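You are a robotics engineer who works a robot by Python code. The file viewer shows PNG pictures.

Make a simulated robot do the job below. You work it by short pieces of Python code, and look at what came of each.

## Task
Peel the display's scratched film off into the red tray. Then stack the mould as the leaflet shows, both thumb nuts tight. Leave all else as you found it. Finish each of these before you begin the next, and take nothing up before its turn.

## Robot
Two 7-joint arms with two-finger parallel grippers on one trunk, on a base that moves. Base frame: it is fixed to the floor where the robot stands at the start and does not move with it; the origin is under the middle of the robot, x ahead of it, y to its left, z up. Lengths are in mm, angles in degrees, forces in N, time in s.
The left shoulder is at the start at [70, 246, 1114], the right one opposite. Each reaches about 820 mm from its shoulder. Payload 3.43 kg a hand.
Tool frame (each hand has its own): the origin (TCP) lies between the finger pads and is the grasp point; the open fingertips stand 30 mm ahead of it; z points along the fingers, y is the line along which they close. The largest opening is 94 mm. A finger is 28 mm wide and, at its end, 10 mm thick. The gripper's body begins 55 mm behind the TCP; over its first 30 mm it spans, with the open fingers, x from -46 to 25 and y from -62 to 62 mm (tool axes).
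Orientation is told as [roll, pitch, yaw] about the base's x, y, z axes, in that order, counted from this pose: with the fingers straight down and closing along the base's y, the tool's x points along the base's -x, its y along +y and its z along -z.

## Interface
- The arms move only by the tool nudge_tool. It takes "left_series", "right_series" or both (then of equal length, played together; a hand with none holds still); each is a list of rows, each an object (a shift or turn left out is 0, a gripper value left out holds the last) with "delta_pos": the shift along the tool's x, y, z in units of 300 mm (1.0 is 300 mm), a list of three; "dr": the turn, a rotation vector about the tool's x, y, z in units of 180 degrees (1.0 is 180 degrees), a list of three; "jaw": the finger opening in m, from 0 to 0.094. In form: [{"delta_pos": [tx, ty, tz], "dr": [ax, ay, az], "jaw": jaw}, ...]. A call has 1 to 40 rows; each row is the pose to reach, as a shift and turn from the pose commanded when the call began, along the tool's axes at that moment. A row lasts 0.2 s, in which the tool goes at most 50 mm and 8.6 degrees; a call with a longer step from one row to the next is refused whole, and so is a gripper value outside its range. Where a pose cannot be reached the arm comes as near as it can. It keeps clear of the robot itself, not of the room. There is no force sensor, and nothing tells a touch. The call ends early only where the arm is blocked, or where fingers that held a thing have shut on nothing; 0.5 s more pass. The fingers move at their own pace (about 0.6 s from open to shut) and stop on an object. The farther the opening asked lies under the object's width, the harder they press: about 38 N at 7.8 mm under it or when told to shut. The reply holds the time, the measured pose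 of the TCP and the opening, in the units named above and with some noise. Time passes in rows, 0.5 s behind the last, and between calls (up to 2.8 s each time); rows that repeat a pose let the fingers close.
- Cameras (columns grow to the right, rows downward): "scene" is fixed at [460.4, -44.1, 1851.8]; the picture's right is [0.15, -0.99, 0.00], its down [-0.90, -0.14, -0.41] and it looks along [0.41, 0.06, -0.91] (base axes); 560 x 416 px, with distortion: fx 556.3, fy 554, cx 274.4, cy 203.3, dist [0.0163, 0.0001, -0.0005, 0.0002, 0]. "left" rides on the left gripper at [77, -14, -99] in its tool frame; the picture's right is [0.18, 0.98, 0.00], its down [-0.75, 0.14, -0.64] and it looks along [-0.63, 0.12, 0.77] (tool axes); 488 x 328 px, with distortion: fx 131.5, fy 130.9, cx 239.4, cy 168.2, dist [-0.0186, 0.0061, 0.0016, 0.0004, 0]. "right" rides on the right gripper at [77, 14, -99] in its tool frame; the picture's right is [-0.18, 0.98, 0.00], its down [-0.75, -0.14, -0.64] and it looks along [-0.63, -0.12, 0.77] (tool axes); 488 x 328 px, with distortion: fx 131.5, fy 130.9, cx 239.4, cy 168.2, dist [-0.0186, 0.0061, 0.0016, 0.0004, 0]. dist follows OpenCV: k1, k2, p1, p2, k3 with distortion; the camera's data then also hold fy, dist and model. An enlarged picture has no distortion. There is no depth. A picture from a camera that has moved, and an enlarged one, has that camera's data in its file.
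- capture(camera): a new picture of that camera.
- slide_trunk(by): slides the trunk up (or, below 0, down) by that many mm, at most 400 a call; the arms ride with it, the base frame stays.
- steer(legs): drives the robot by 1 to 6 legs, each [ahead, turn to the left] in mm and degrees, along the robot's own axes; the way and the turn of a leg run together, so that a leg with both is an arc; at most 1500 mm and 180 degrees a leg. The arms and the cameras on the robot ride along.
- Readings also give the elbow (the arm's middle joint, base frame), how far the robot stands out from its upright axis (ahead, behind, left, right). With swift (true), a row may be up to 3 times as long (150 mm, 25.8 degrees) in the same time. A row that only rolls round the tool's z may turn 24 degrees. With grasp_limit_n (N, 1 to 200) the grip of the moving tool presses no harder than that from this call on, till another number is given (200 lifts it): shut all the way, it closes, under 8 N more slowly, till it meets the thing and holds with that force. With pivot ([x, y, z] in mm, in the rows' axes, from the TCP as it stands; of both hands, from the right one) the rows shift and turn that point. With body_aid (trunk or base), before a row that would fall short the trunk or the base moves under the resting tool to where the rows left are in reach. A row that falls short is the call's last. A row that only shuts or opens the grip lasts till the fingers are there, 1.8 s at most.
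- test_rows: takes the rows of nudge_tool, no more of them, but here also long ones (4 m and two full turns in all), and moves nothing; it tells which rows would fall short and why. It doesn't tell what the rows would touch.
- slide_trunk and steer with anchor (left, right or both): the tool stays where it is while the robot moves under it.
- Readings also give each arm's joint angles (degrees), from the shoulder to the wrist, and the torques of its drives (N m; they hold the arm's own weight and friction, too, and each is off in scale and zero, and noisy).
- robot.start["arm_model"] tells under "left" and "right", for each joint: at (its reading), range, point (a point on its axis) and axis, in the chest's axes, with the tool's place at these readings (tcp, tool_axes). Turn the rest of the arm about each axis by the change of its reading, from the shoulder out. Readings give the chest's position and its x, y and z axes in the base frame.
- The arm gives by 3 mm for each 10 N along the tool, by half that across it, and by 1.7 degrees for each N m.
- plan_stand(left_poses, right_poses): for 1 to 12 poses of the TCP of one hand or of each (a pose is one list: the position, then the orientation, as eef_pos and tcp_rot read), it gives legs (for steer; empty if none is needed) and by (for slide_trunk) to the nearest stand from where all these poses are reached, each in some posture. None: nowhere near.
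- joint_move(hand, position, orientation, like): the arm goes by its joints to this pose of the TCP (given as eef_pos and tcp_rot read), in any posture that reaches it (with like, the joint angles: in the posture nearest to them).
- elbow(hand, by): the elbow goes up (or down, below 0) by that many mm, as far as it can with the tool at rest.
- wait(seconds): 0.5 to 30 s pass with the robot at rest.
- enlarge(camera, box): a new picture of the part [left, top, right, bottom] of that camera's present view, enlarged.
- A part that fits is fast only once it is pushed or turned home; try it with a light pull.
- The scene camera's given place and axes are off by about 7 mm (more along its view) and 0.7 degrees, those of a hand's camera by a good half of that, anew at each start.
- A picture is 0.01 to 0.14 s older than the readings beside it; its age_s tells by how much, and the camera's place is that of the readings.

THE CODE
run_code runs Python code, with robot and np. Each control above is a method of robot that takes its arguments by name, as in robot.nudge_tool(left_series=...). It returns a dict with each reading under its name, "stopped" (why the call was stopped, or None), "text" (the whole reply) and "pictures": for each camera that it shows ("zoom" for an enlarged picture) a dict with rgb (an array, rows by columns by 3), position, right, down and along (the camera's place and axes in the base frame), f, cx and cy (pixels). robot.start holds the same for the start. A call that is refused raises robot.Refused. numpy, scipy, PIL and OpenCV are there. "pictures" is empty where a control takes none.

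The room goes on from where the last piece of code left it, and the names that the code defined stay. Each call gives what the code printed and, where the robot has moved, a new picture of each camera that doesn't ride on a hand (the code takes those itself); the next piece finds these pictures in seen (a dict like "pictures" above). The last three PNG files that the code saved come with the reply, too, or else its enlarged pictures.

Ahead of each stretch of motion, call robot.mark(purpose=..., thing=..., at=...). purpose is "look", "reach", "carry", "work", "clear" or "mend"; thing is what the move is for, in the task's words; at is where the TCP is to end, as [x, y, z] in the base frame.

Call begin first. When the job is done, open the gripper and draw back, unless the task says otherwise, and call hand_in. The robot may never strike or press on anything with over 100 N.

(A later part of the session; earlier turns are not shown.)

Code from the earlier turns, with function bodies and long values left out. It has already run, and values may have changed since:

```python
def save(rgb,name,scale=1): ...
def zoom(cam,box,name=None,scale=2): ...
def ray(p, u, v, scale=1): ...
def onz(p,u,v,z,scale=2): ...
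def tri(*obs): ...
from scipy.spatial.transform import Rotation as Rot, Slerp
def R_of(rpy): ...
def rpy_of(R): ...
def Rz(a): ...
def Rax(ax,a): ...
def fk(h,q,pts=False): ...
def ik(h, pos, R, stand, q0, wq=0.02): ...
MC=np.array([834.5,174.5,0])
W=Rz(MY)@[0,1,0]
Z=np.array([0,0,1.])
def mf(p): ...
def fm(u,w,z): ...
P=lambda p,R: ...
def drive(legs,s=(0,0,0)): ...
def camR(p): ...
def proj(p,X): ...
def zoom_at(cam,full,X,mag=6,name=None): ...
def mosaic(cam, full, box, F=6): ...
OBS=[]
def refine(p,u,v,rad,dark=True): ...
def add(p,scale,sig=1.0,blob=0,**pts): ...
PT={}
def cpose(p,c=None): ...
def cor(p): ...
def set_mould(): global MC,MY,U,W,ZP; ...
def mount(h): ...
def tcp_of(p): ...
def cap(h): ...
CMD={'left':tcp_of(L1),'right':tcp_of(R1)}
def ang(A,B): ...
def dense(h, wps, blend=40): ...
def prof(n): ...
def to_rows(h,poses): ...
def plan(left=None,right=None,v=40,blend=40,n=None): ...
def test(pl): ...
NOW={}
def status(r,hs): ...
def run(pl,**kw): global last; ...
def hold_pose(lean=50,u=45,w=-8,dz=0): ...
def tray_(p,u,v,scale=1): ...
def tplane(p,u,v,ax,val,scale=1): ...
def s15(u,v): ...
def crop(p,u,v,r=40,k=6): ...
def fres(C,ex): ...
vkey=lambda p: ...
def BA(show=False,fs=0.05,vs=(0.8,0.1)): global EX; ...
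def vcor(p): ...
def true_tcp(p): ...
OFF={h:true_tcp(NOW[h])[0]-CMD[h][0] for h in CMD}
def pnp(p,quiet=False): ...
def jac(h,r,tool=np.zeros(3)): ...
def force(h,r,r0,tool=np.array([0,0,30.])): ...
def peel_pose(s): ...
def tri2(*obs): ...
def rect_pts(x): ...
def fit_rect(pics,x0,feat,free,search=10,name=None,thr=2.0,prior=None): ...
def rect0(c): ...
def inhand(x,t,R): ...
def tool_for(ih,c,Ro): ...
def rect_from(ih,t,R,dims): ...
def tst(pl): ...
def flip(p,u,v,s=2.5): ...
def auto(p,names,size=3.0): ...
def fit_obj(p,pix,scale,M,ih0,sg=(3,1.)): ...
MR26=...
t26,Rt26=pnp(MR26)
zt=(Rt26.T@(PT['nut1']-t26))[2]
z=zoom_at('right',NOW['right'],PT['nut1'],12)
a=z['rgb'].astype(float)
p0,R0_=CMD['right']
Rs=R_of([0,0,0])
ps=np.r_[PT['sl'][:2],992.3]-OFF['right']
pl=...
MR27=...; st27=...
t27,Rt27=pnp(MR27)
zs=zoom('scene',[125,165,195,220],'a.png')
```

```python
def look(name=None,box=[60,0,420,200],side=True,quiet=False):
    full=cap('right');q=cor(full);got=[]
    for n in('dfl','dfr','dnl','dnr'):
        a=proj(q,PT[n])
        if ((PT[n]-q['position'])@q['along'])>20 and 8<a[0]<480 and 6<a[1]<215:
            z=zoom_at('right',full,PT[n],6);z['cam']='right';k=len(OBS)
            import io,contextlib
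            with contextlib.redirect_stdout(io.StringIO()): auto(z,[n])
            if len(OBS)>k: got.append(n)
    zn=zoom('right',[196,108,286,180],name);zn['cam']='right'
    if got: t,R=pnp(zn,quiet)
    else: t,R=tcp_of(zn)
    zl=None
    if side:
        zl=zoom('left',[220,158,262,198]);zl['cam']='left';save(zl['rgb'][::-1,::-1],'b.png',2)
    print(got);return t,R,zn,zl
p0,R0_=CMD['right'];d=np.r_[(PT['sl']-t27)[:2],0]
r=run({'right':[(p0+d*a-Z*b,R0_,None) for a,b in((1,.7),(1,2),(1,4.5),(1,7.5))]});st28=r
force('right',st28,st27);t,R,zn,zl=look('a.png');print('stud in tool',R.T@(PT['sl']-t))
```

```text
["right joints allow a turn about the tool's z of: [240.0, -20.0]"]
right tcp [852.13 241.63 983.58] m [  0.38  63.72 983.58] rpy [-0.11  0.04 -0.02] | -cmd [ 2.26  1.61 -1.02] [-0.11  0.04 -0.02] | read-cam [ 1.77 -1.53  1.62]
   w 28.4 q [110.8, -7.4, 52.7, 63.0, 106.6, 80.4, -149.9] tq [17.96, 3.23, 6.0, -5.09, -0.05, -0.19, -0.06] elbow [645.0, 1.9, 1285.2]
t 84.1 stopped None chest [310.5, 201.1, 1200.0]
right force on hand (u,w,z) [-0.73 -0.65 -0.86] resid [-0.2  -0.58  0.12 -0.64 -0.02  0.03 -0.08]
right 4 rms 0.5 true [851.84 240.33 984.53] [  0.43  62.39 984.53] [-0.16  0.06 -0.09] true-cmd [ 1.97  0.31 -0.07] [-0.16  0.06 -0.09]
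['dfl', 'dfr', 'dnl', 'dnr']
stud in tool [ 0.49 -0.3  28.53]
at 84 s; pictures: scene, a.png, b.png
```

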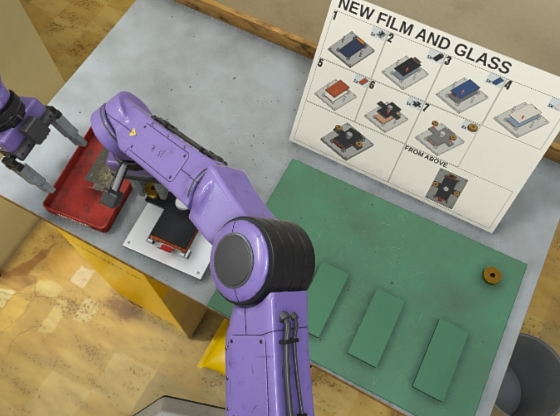

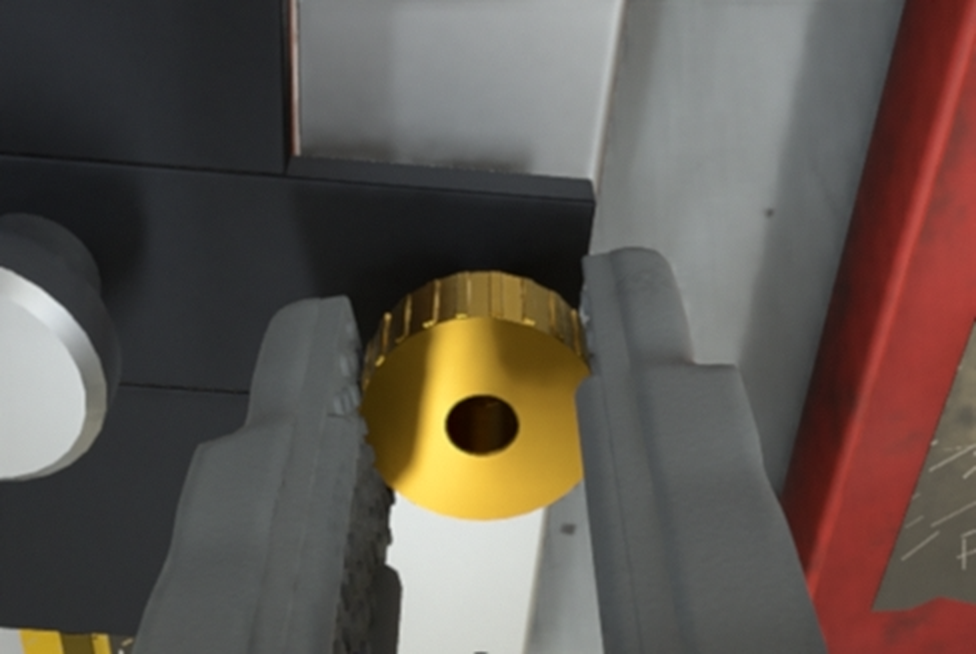

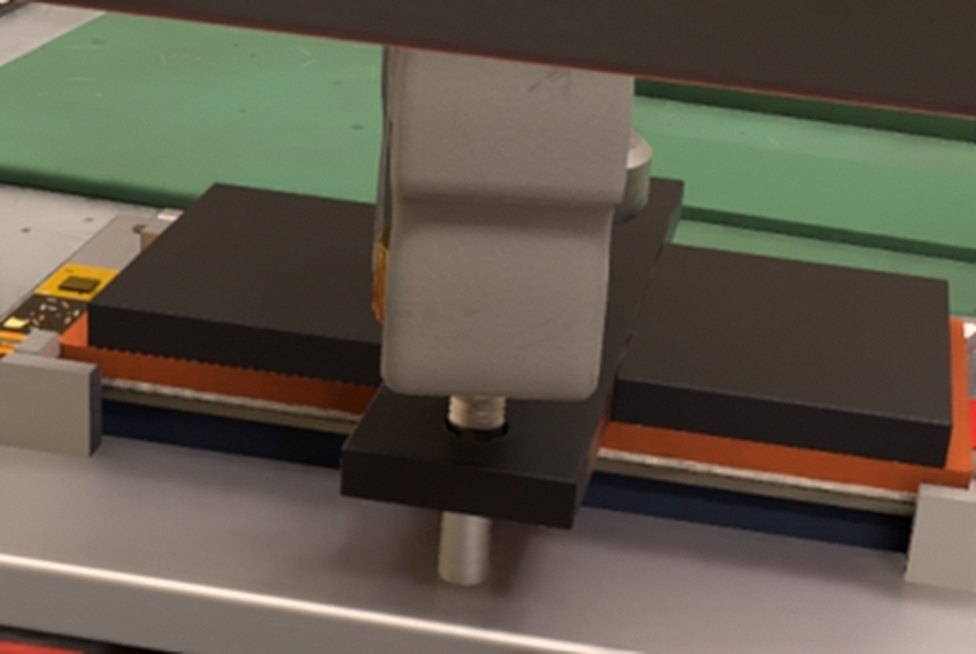

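```python
p0,R0_=CMD['right'];d=np.r_[(PT['sl']-t)[:2],0]*.6
r=run({'right':[(p0+d-Z*b,R0_,None) for b in(2,4,5.5)]});st29=r
force('right',st29,st27);t,R,zn,zl=look('a.png');print('stud in tool',R.T@(PT['sl']-t))
```

```text
["right joints allow a turn about the tool's z of: [240.0, -20.0]"]
right tcp [851.73 240.58 979.05] m [  0.27  62.61 979.05] rpy [-0.09 -0.02 -0.01] | -cmd [ 2.18  0.79 -0.05] [-0.09 -0.02 -0.01] | read-cam [ 0.37  0.92 -0.55]
   w 28.4 q [110.2, -7.5, 52.5, 63.0, 106.4, 79.8, -149.5] tq [17.43, 3.46, 5.28, -5.17, -0.06, -0.2, -0.09] elbow [646.8, 5.4, 1281.1]
t 85.1 stopped None chest [310.2, 201.1, 1200.0]
right force on hand (u,w,z) [-0.91 -0.48  0.33] resid [-0.21 -0.33 -0.23 -0.91  0.01  0.02 -0.11]
right 4 rms 0.22 true [851.59 240.25 979.24] [  0.22  62.25 979.24] [-0.1  -0.02 -0.08] true-cmd [2.04 0.45 0.14] [-0.1  -0.02 -0.08]
['dfl', 'dfr', 'dnl', 'dnr']
stud in tool [ 0.28 -0.25 23.24]
at 85 s; pictures: scene, a.png, b.png
```

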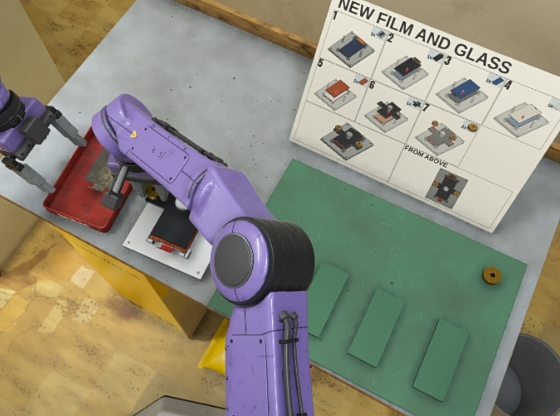

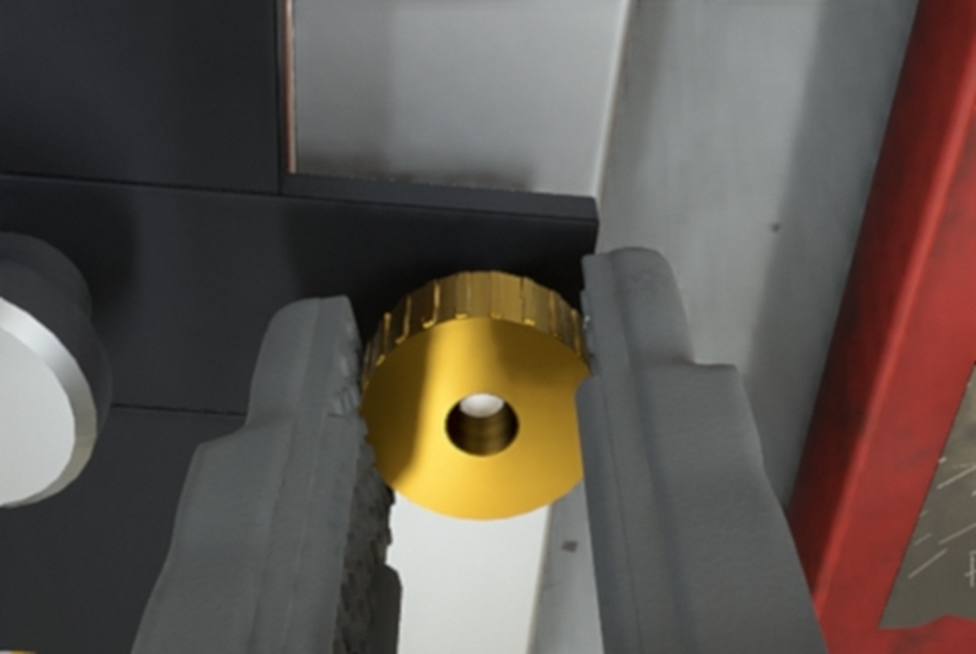

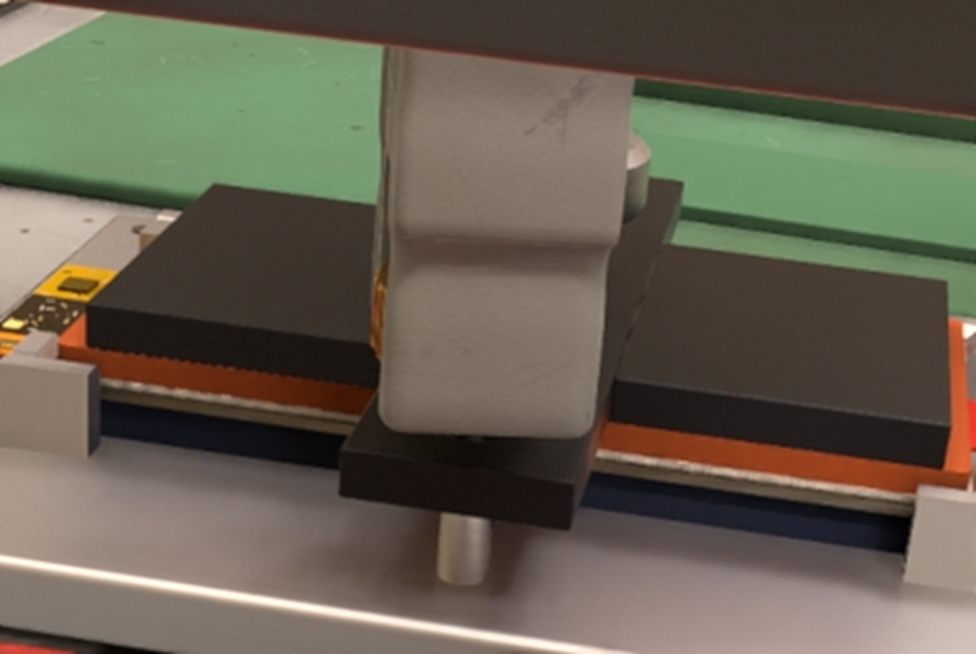

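```python
p0,R0_=CMD['right'];d=np.r_[(PT['sl']-t)[:2],0]*.6
r=run({'right':[(p0+d-Z*b,R0_,None) for b in(2,4,5.5)]});st30=r
force('right',st30,st27);t,R,zn,zl=look('a.png');print('stud in tool',R.T@(PT['sl']-t))
```

```text
["right joints allow a turn about the tool's z of: [240.0, -20.0]"]
right tcp [851.78 240.13 976.22] m [  0.43  62.18 976.22] rpy [-0.1   0.   -0.04] | -cmd [2.4  0.51 2.62] [-0.1   0.   -0.04] | read-cam [0.52 2.17 1.58]
   w 28.4 q [110.0, -7.6, 52.5, 62.8, 106.3, 79.7, -149.5] tq [13.69, 2.6, 4.2, -2.64, 0.04, -0.19, -0.02] elbow [647.0, 4.0, 1281.9]
t 85.9 stopped None chest [310.0, 200.4, 1199.4]
right force on hand (u,w,z) [-0.38 -0.85  8.17] resid [-0.15 -0.07  0.2  -0.17 -0.01  0.01 -0.04]
right 4 rms 0.4 true [851.24 240.1  977.79] [ -0.08  62.01 977.79] [-0.13 -0.03 -0.06] true-cmd [1.86 0.48 4.19] [-0.13 -0.03 -0.06]
['dfl', 'dfr', 'dnl', 'dnr']
stud in tool [-0.06 -0.09 21.78]
at 86 s; pictures: scene, a.png, b.png
```

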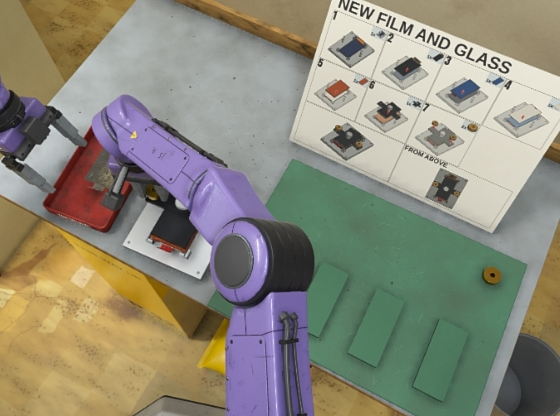

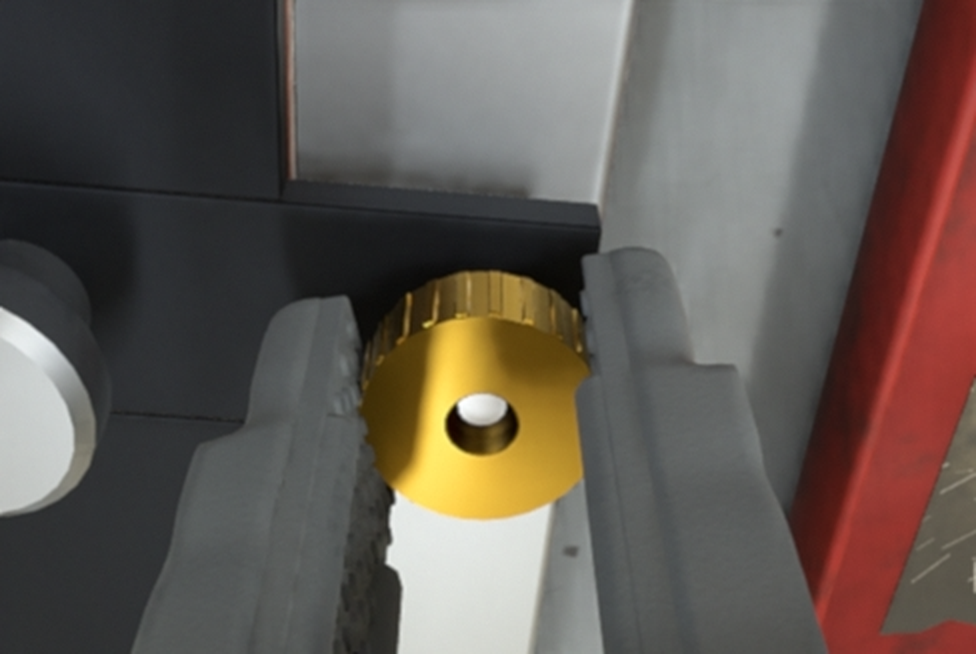

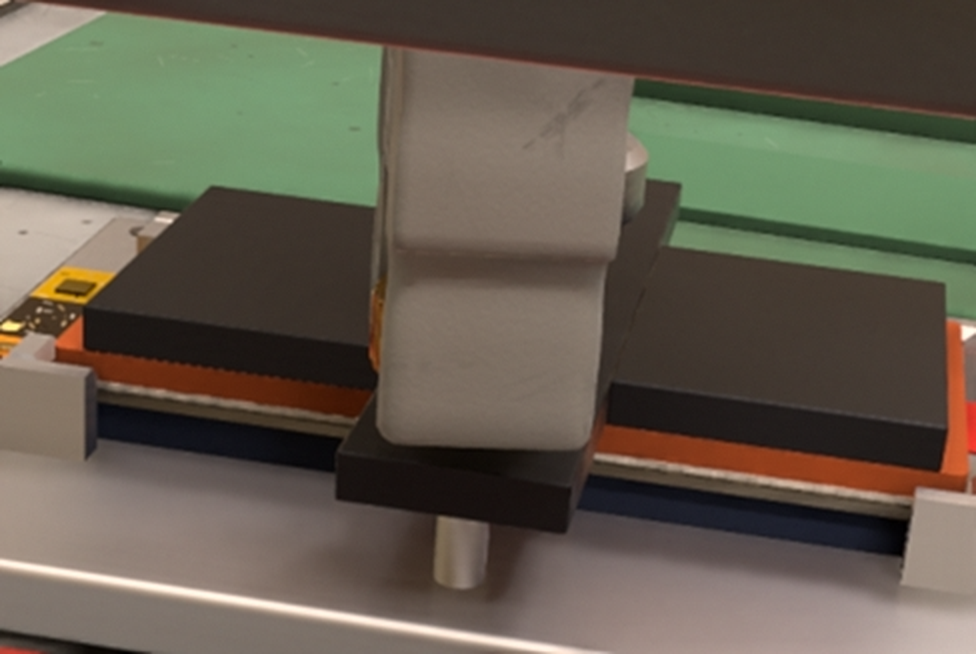

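```python
def roll_rows(deg,step=23,jaw=None):
    p0,R0_=CMD['right'];n=1
    def pr(n):
        if n<=2: return np.arange(1,n+1)/n
        v=np.ones(n);v[0]=v[-1]=.5;return np.cumsum(v)/v.sum()
    while np.diff(np.r_[0,pr(n)]).max()*abs(deg)>step:n+=1
    return [(p0,R0_@Rz(deg*a),jaw) for a in pr(n)]
pl={'right':roll_rows(300)}
if tst(pl):
    robot.mark(purpose='work',thing='the first thumb nut',at=np.r_[PT['sl'][:2],973].tolist())
    r=run(pl);st31=r
    force('right',st31,st27);t,R,zn,zl=look('a.png');print('stud in tool',R.T@(PT['sl']-t))
```

```text
right hand would fall short: row 9, 10, 11, 12, 13, 14, 15 (row 9: joint 7 at its end (1 is at the shoulder); short by 1.0 mm and 153.0 degrees; another posture of the arm reaches the last pose; with body_aid the robot looks for a place from which the rows are in reach)
at 86 s; pictures: scene
```

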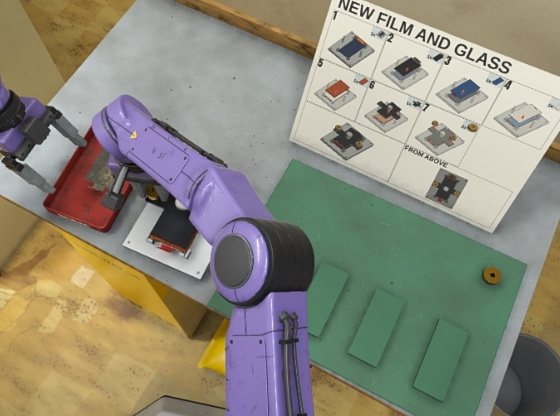

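```python
def to_rows(h,poses):
    p0,R0_=CMD[h];rows=[];prev=np.zeros(3)
    for p,R,j in poses:
        v=Rot.from_matrix(R0_.T@R).as_rotvec();a=np.linalg.norm(v)
        if a>1e-6:
            v2=v*(a-2*np.pi)/a
            if np.linalg.norm(v2-prev)<np.linalg.norm(v-prev): v=v2
        prev=v
        r={'delta_pos':np.round(R0_.T@(p-p0)/300,9).tolist(),'dr':np.round(v/np.pi,9).tolist()}
        if j is not None: r['jaw']=float(np.clip(j,0,94))/1000
        rows.append(r)
    return rows
for a in (240,270,300,315): print(a);tst({'right':roll_rows(a)})
```

```text
240
every row is in reach
270
every row is in reach
300
every row is in reach
315
every row is in reach
at 86 s; pictures: scene
```

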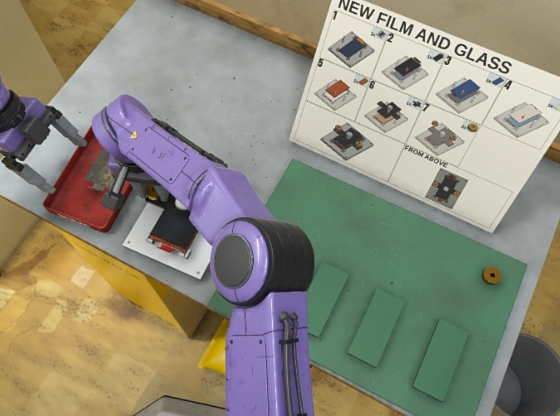

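```python
robot.mark(purpose='work',thing='the first thumb nut',at=np.r_[PT['sl'][:2],973].tolist())
r=run({'right':roll_rows(300)});st31=r
force('right',st31,st27);t,R,zn,zl=look('a.png');print('stud in tool',R.T@(PT['sl']-t))
```

```text
["right joints allow a turn about the tool's z of: [30.0, -320.0]"]
right tcp [850.9  240.16 975.45] m [ -0.42  61.98 975.45] rpy [ 0.04 -0.04 60.2 ] | -cmd [1.52 0.54 1.85] [0.06 0.01 0.2 ] | read-cam [1.3  1.24 1.15]
   w 28.4 q [117.4, -14.9, 38.3, 62.9, 128.7, 71.9, 145.3] tq [15.97, 3.73, 2.8, -5.94, -0.04, -0.45, 0.0] elbow [627.6, 32.5, 1305.6]
t 89.3 stopped None chest [309.7, 200.5, 1199.3]
right force on hand (u,w,z) [-2.1  -1.07  3.46] resid [-0.53  0.13 -2.11 -2.01  0.15  0.02 -0.02]
right 3 rms 0.17 true [851.22 240.04 976.66] [ -0.09  61.95 976.66] [-0.03 -0.09 60.27] true-cmd [1.83 0.42 3.06] [ 0.06 -0.07  0.27]
['dfl', 'dfr', 'dnl']
stud in tool [ 0.06 -0.11 20.65]
at 89 s; pictures: scene, a.png, b.png
```

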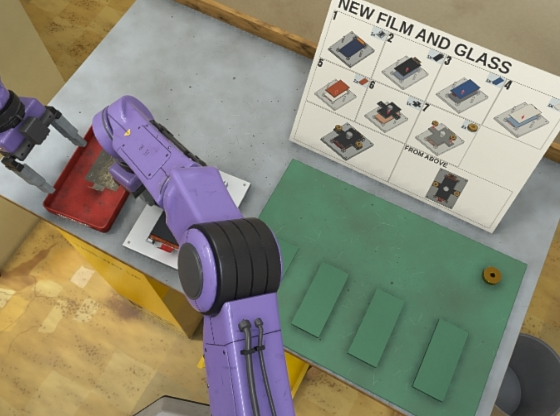

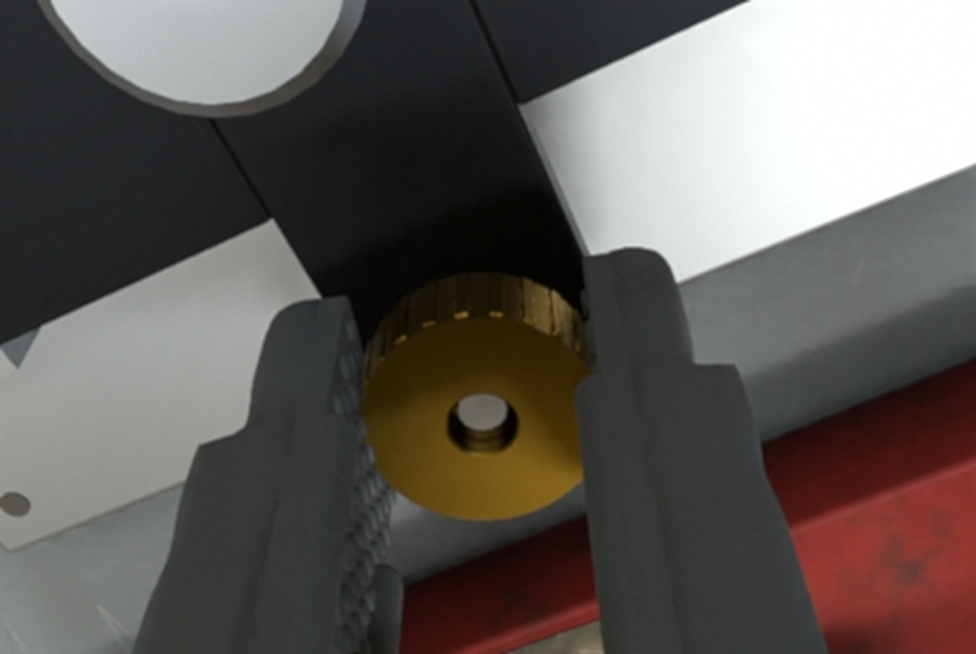

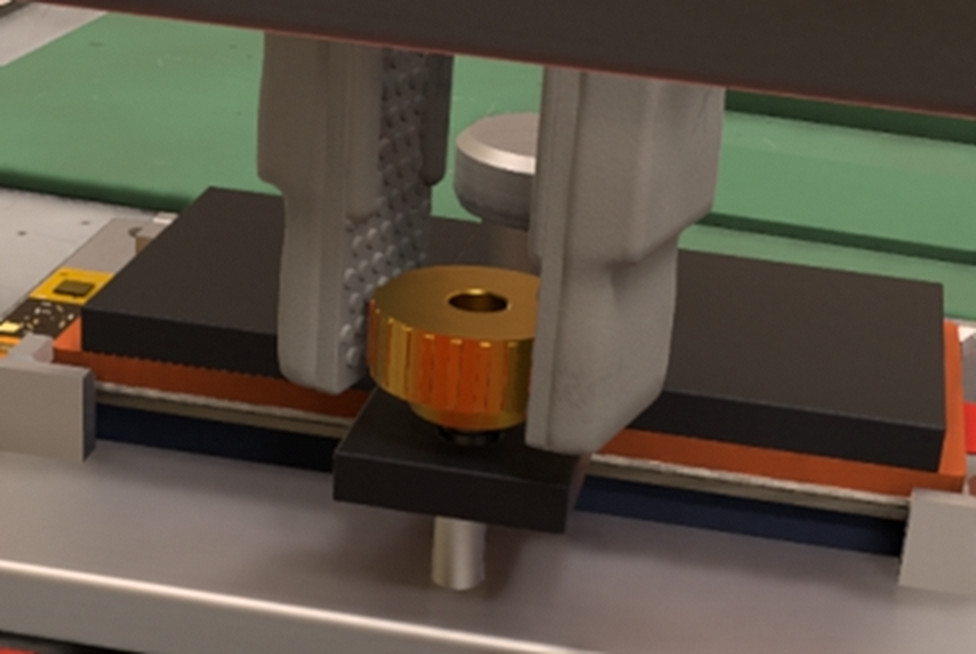

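```python
def stroke(back,fwd,op=42):
    p0,R0_=CMD['right'];rows=[(p0,R0_,op)]+roll_rows(-back)
    Rb_=rows[-1][1];rows+=[(p0,Rb_,0)]
    rows+=[(p0,Rb_@R0_.T@R,None) for _,R,_ in roll_rows(fwd)]
    return {'right':rows}
def to_rows(h,poses):
    p0,R0_=CMD[h];rows=[];prev=np.zeros(3)
    for p,R,j in poses:
        v=Rot.from_matrix(R0_.T@R).as_rotvec();a=np.linalg.norm(v)
        if a>1e-6: v=min((v*(a+k*2*np.pi)/a for k in(-1,0,1)),key=lambda x:np.linalg.norm(x-prev))
        prev=v
        r={'delta_pos':np.round(R0_.T@(p-p0)/300,9).tolist(),'dr':np.round(v/np.pi,9).tolist()}
        if j is not None: r['jaw']=float(np.clip(j,0,94))/1000
        rows.append(r)
    return rows
pl=stroke(308,320);print([round(x['dr'][2]*180) for x in to_rows('right',pl['right'])])
if tst(pl):
    r=run(pl);st32=r
    t,R,zn,zl=look('a.png');print('stud in tool',R.T@(PT['sl']-t))
```

```text
[0, -11, -33, -55, -77, -99, -121, -143, -165, -187, -209, -231, -253, -275, -297, -308, -308, -297, -274, -251, -228, -205, -182, -159, -137, -114, -91, -68, -45, -22, 1, 12]
every row is in reach
["right joints allow a turn about the tool's z of: [10.0, -330.0]"]
right tcp [851.18 241.24 972.21] m [ -0.44  63.1  972.21] rpy [ 0.09 -0.02 47.94] | -cmd [ 1.79  1.62 -1.39] [ 0.08  0.05 -0.06] | read-cam [1.72 0.06 0.99]
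   w 28.7 q [117.3, -15.4, 37.5, 62.8, 129.7, 71.2, 157.6] tq [18.25, 5.3, 3.47, -7.52, -0.08, -0.2, -0.09] elbow [628.1, 35.2, 1307.4]
t 97.4 stopped None chest [310.3, 200.5, 1199.6]
right 3 rms 0.18 true [851.83 240.65 972.6 ] [  0.35  62.7  972.6 ] [ 0.06 -0.07 47.9 ] true-cmd [ 2.45  1.03 -1.  ] [ 0.09 -0.01 -0.1 ]
['dfl', 'dfr', 'dnl']
stud in tool [ 0.88 -0.1  16.6 ]
at 97 s; pictures: scene, a.png, b.png
```

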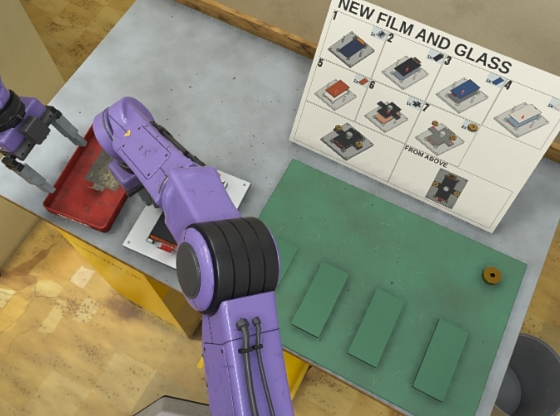

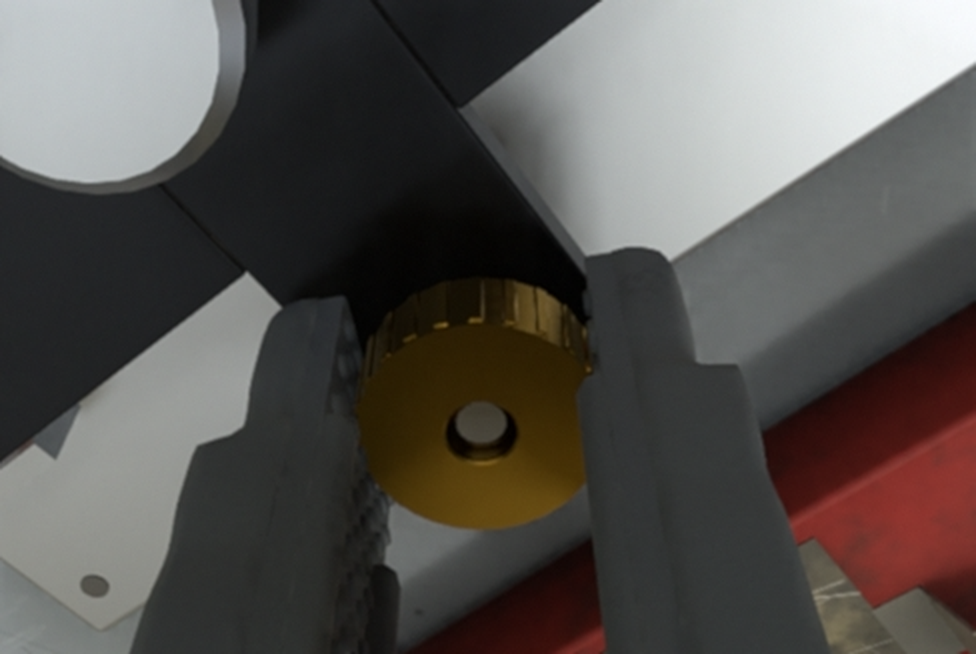

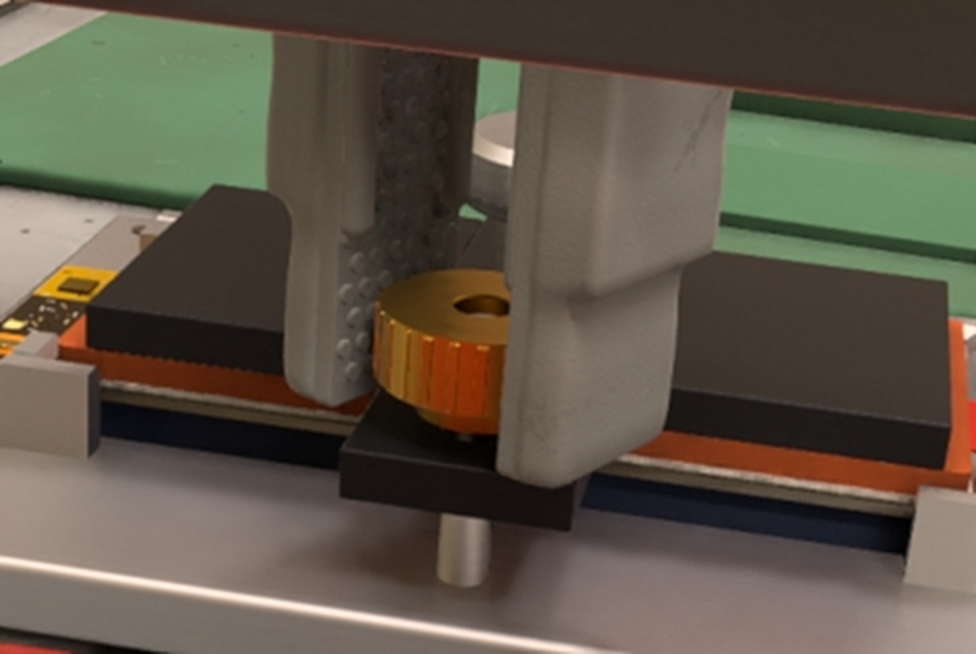

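```python
def axis_z(p,u,v,stud,scale=2):
    o,d=ray(vcor(p),u,v,scale);s=PT[stud];k=((s[:2]-o[:2])@d[:2])/(d[:2]@d[:2]);X=o+k*d;return round(X[2],2),round(np.linalg.norm((X-s)[:2]),2)
print('nut top',axis_z(zn,482,432,'sl'))
pl=stroke(320,320)
if tst(pl):
    r=run(pl);st33=r
    t,R,zn,zl=look('a.png');print('stud in tool',R.T@(PT['sl']-t))
```

```text
nut top (np.float64(958.16), np.float64(0.22))
every row is in reach
["right joints allow a turn about the tool's z of: [10.0, -330.0]"]
right tcp [851.36 239.71 971.48] m [  0.14  61.67 971.48] rpy [ 0.07 -0.07 48.05] | -cmd [ 1.98  0.09 -2.12] [0.1  0.01 0.05] | read-cam [1.84 1.59 1.12]
   w 28.1 q [116.9, -14.2, 39.2, 63.5, 127.1, 71.7, 158.5] tq [19.13, 4.5, 5.24, -6.12, 0.34, 0.01, -0.01] elbow [629.6, 32.0, 1300.1]
t 105.3 stopped None chest [310.1, 201.3, 1198.7]
right 3 rms 0.06 true [851.14 239.87 972.33] [ -0.12  61.77 972.33] [ 0.07 -0.07 48.06] true-cmd [ 1.75  0.25 -1.27] [0.1  0.01 0.06]
['dfl', 'dfr', 'dnl']
stud in tool [-0.16 -0.1  16.33]
at 105 s; pictures: scene, a.png, b.png
```

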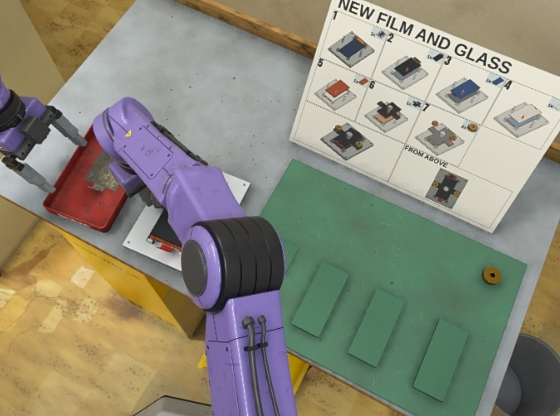

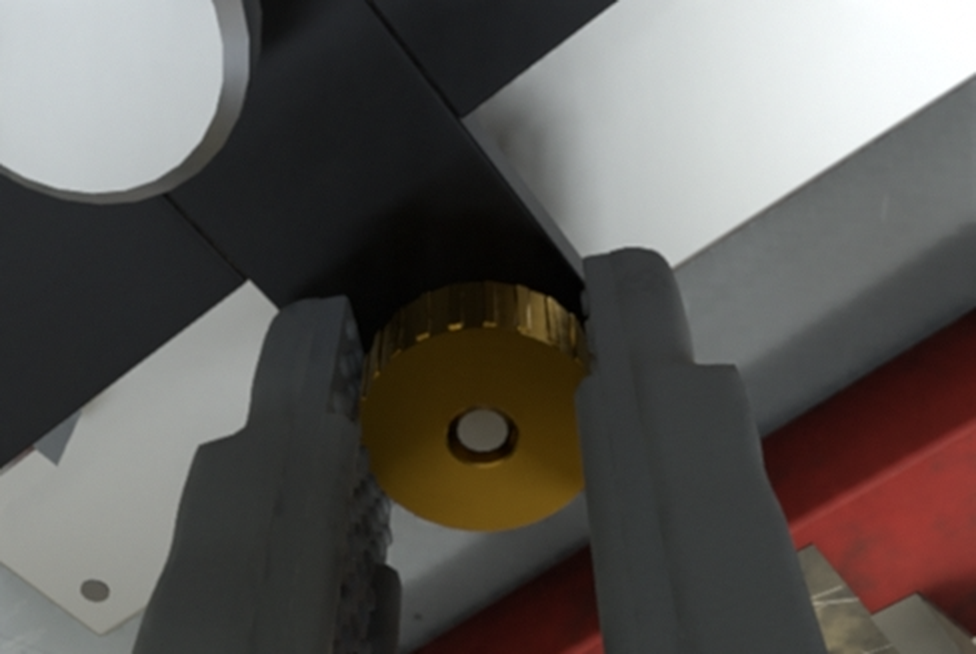

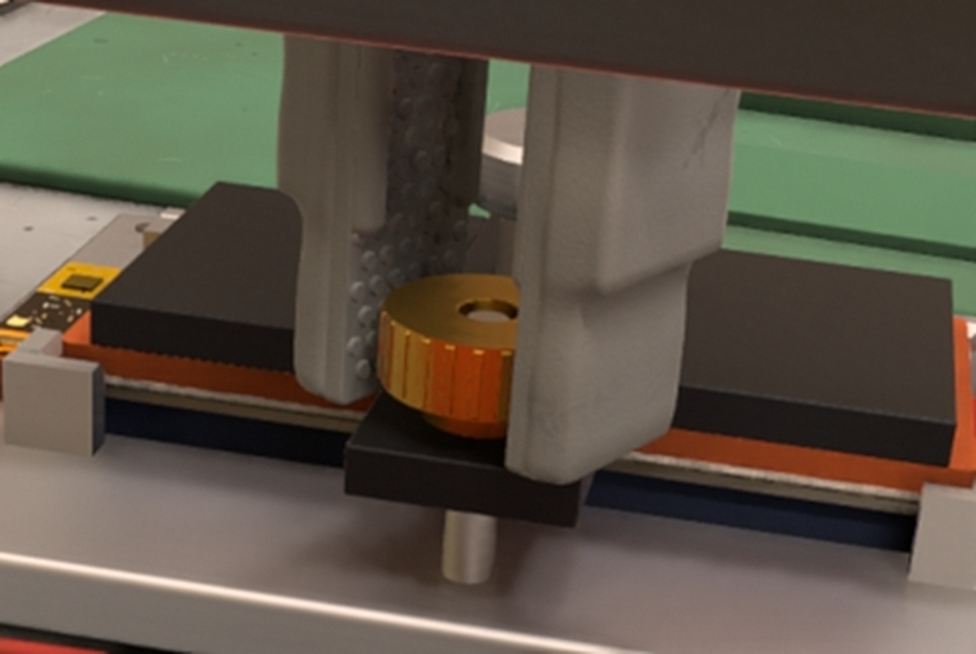

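```python
print('nut top',axis_z(zn,483,435.5,'sl'))
def wplane(p,uv,w):
    o,d=ray(vcor(p),*uv);return mf(o+d*((MC-o)@W+w)/(d@W))
print('bar top edge',wplane(zl,flip(zl,347,446,2),75.4),wplane(zl,flip(zl,579,478,2),75.4),'bottom',wplane(zl,flip(zl,575,527,2),75.4))
print('boss bottom',wplane(zl,flip(zl,482,438,2),61.9+9),'nut top',wplane(zl,flip(zl,490,309,2),61.9),wplane(zl,flip(zl,482,350,2),61.9+15))
```

```text
nut top (np.float64(957.14), np.float64(0.16))
bar top edge [ 16.38  75.4  939.49] [-16.99  75.4  939.82] bottom [-17.15  75.4  932.17]
boss bottom [ -2.15  70.9  941.73] nut top [ -0.4   61.9  957.87] [ -2.06  76.9  957.47]
at 105 s; pictures: none, as the robot has not moved
```

```python
pl=stroke(320,320)
if tst(pl):
    r=run(pl);st34=r
    t,R,zn,zl=look('a.png');print('stud in tool',R.T@(PT['sl']-t))
```

```text
every row is in reach
["right joints allow a turn about the tool's z of: [10.0, -330.0]"]
right tcp [851.45 241.11 972.15] m [ -0.14  63.04 972.15] rpy [ 0.01 -0.11 47.99] | -cmd [ 2.06  1.49 -1.45] [ 0.09 -0.07 -0.01] | read-cam [2.25 0.69 0.25]
   w 29.1 q [116.6, -14.2, 39.4, 63.1, 126.6, 72.0, 158.6] tq [20.27, 5.59, 3.6, -7.58, -0.33, -0.11, -0.02] elbow [632.0, 30.8, 1304.6]
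t 113.1 stopped None chest [310.3, 202.6, 1198.9]
right 3 rms 0.14 true [851.51 240.41 972.15] [  0.1   62.38 972.15] [ 0.01 -0.1  47.95] true-cmd [ 2.12  0.79 -1.45] [ 0.08 -0.06 -0.05]
['dfl', 'dfr', 'dnl']
stud in tool [ 0.5  -0.16 16.15]
at 113 s; pictures: scene, a.png, b.png
```

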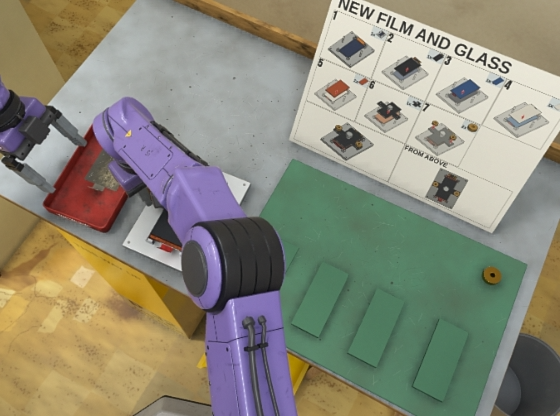

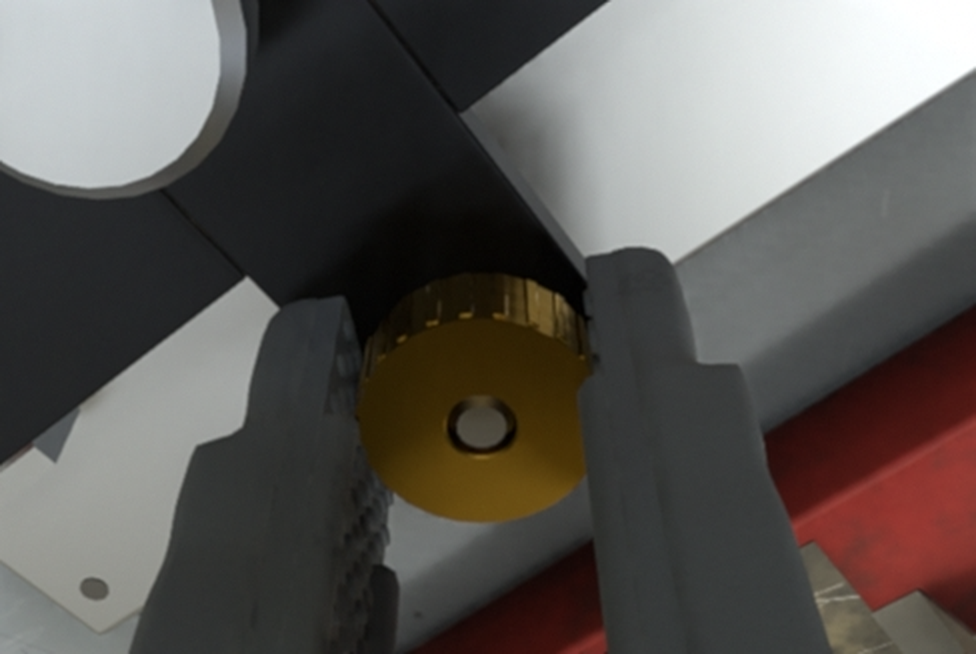

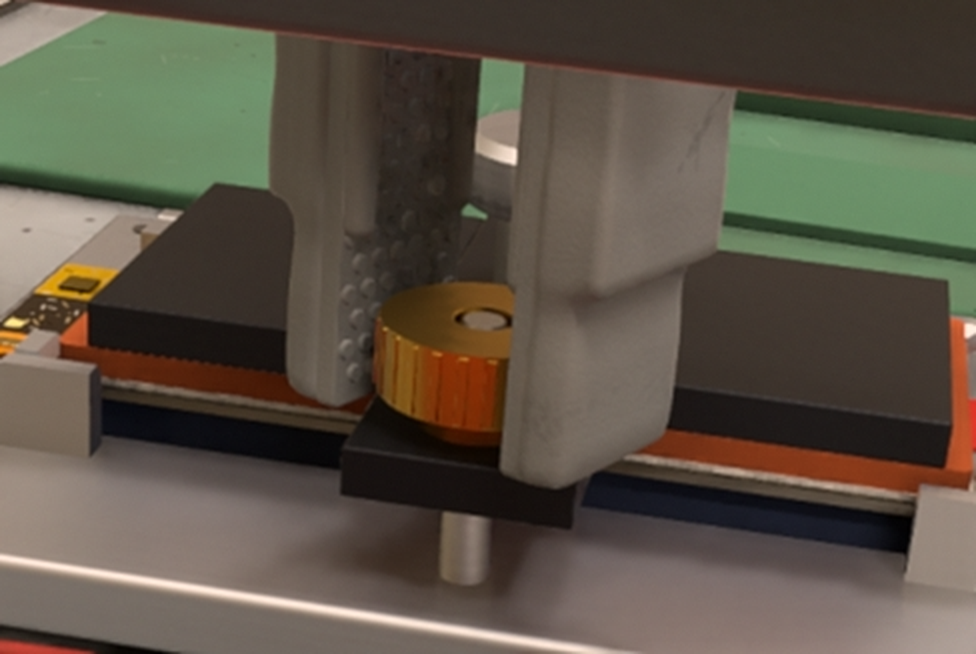

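```python
pl=stroke(320,170)
if tst(pl):
    r=run(pl);st35=r;tot=170
    while abs(r['right_joint torques'][6])<.2 and tot<230 and not r['stopped']:
        r=run({'right':roll_rows(30)});tot+=30
    print('turned',tot)
    t,R,zn,zl=look('a.png');print('stud in tool',R.T@(PT['sl']-t))
    save(NOW['right']['rgb'],'c.png',2)
```

```text
every row is in reach
["right joints allow a turn about the tool's z of: [160.0, -180.0]"]
right tcp [851.11 240.73 973.91] m [ -0.37  62.59 973.91] rpy [   0.03   -0.16 -161.91] | -cmd [1.72 1.11 0.31] [-0.08  0.15  0.09] | read-cam [ 0.99  0.37 -0.21]
   w 28.9 q [110.2, -8.0, 51.6, 62.9, 107.4, 78.9, 12.4] tq [17.97, 2.97, 5.34, -4.52, 0.07, -0.56, -0.06] elbow [645.9, 6.7, 1280.2]
t 119.6 stopped None chest [308.9, 201.2, 1199.2]
["right joints allow a turn about the tool's z of: [130.0, -210.0]"]
right tcp [850.52 240.62 973.58] m [ -0.91  62.34 973.58] rpy [ -0.03  -0.05 167.94] | -cmd [ 1.14  1.   -0.02] [ 0.04  0.05 -0.06] | read-cam [1.48 0.58 0.02]
   w 28.8 q [111.5, -8.9, 49.3, 63.1, 110.9, 77.3, 42.3] tq [17.74, 3.89, 5.25, -5.56, -0.2, -0.59, -0.03] elbow [643.1, 10.9, 1284.8]
t 120.6 stopped None chest [308.9, 201.4, 1199.4]
["right joints allow a turn about the tool's z of: [100.0, -240.0]"]
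right tcp [851.18 240.09 972.43] m [ -0.13  61.99 972.43] rpy [  0.08  -0.04 137.73] | -cmd [ 1.8   0.47 -1.17] [-0.03  0.08 -0.27] | read-cam [1.02 1.21 1.07]
   w 28.8 q [112.2, -9.6, 48.0, 62.9, 112.9, 76.7, 71.9] tq [18.89, 3.56, 5.51, -6.36, -0.13, -0.35, 0.04] elbow [640.9, 13.0, 1288.8]
t 121.5 stopped None chest [309.1, 201.2, 1199.4]
turned 230
right 2 rms 0.11 true [851.32 240.21 973.78] [ -0.03  62.14 973.78] [  0.08  -0.05 137.81] true-cmd [1.93 0.59 0.18] [-0.02  0.09 -0.19]
['dfl', 'dnr']
stud in tool [ 0.18  0.16 17.78]
at 121 s; pictures: scene, a.png, b.png, c.png
```

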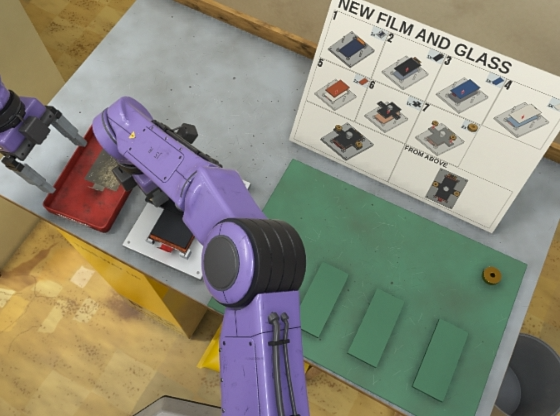

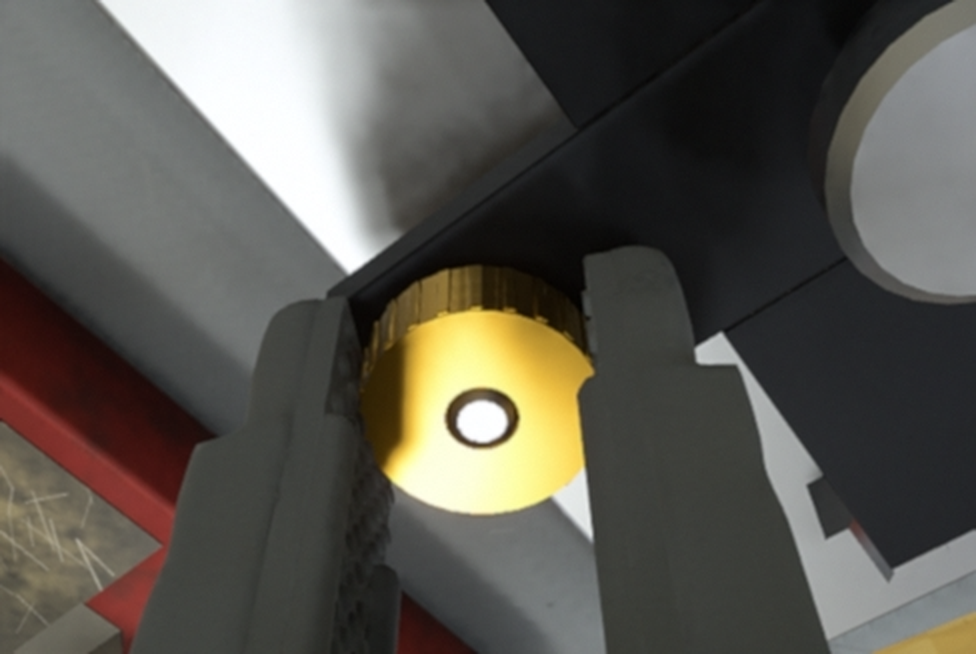

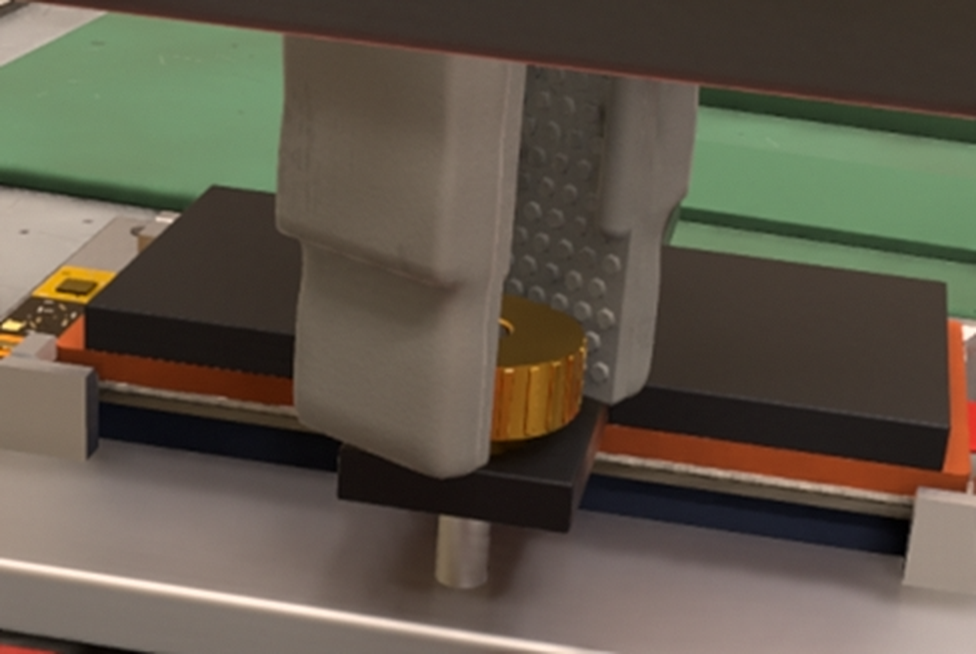

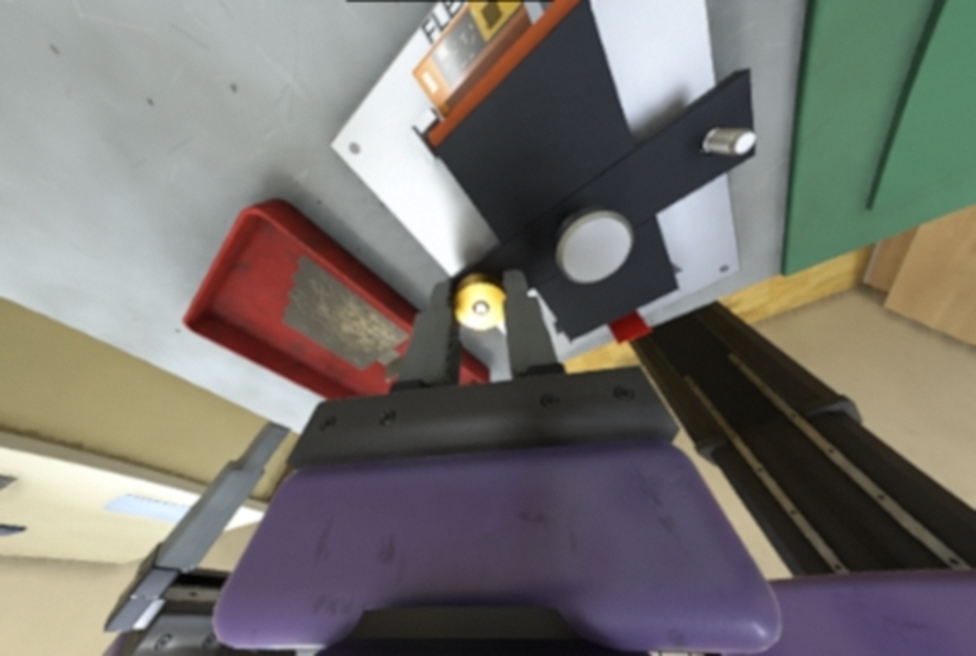

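```python
print('nut top',axis_z(zn,482,418,'sl'))
while abs(r['right_joint torques'][6])<.2 and tot<290 and not r['stopped']:
    r=run({'right':roll_rows(30)});tot+=30
print('turned',tot)
t,R,zn,zl=look('a.png');print('stud in tool',R.T@(PT['sl']-t))
z=zoom_at('right',NOW['right'],PT['sr'],4,'c.png')
```

```text
nut top (np.float64(955.36), np.float64(0.15))
["right joints allow a turn about the tool's z of: [70.0, -270.0]"]
right tcp [850.21 240.49 973.2 ] m [ -1.18  62.13 973.2 ] rpy [  0.04  -0.23 108.07] | -cmd [ 0.82  0.88 -0.4 ] [0.2  0.11 0.07] | read-cam [2.09 0.91 0.2 ]
   w 28.8 q [113.7, -11.2, 45.0, 62.8, 117.8, 75.0, 100.5] tq [19.65, 3.1, 5.6, -6.45, 0.07, -0.67, 0.0] elbow [639.5, 18.6, 1293.8]
t 122.3 stopped None chest [309.1, 200.8, 1199.6]
["right joints allow a turn about the tool's z of: [40.0, -300.0]"]
right tcp [852.19 241.18 972.17] m [  0.56  63.3  972.17] rpy [-0.07 -0.12 77.96] | -cmd [ 2.81  1.56 -1.43] [ 0.1  -0.09 -0.04] | read-cam [0.31 0.22 1.13]
   w 28.8 q [114.7, -12.1, 43.1, 62.9, 120.8, 73.8, 129.8] tq [19.21, 4.33, 4.24, -6.98, -0.05, -0.57, -0.05] elbow [636.1, 22.3, 1294.5]
t 123.2 stopped None chest [309.0, 201.2, 1199.6]
turned 290
right 2 rms 0.13 true [851.23 240.22 973.61] [ -0.12  62.13 973.61] [-0.04 -0.1  77.97] true-cmd [1.84 0.6  0.01] [ 0.09 -0.06 -0.03]
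['dfl', 'dnl']
stud in tool [ 0.27 -0.13 17.61]
at 124 s; pictures: scene, a.png, b.png, c.png
```

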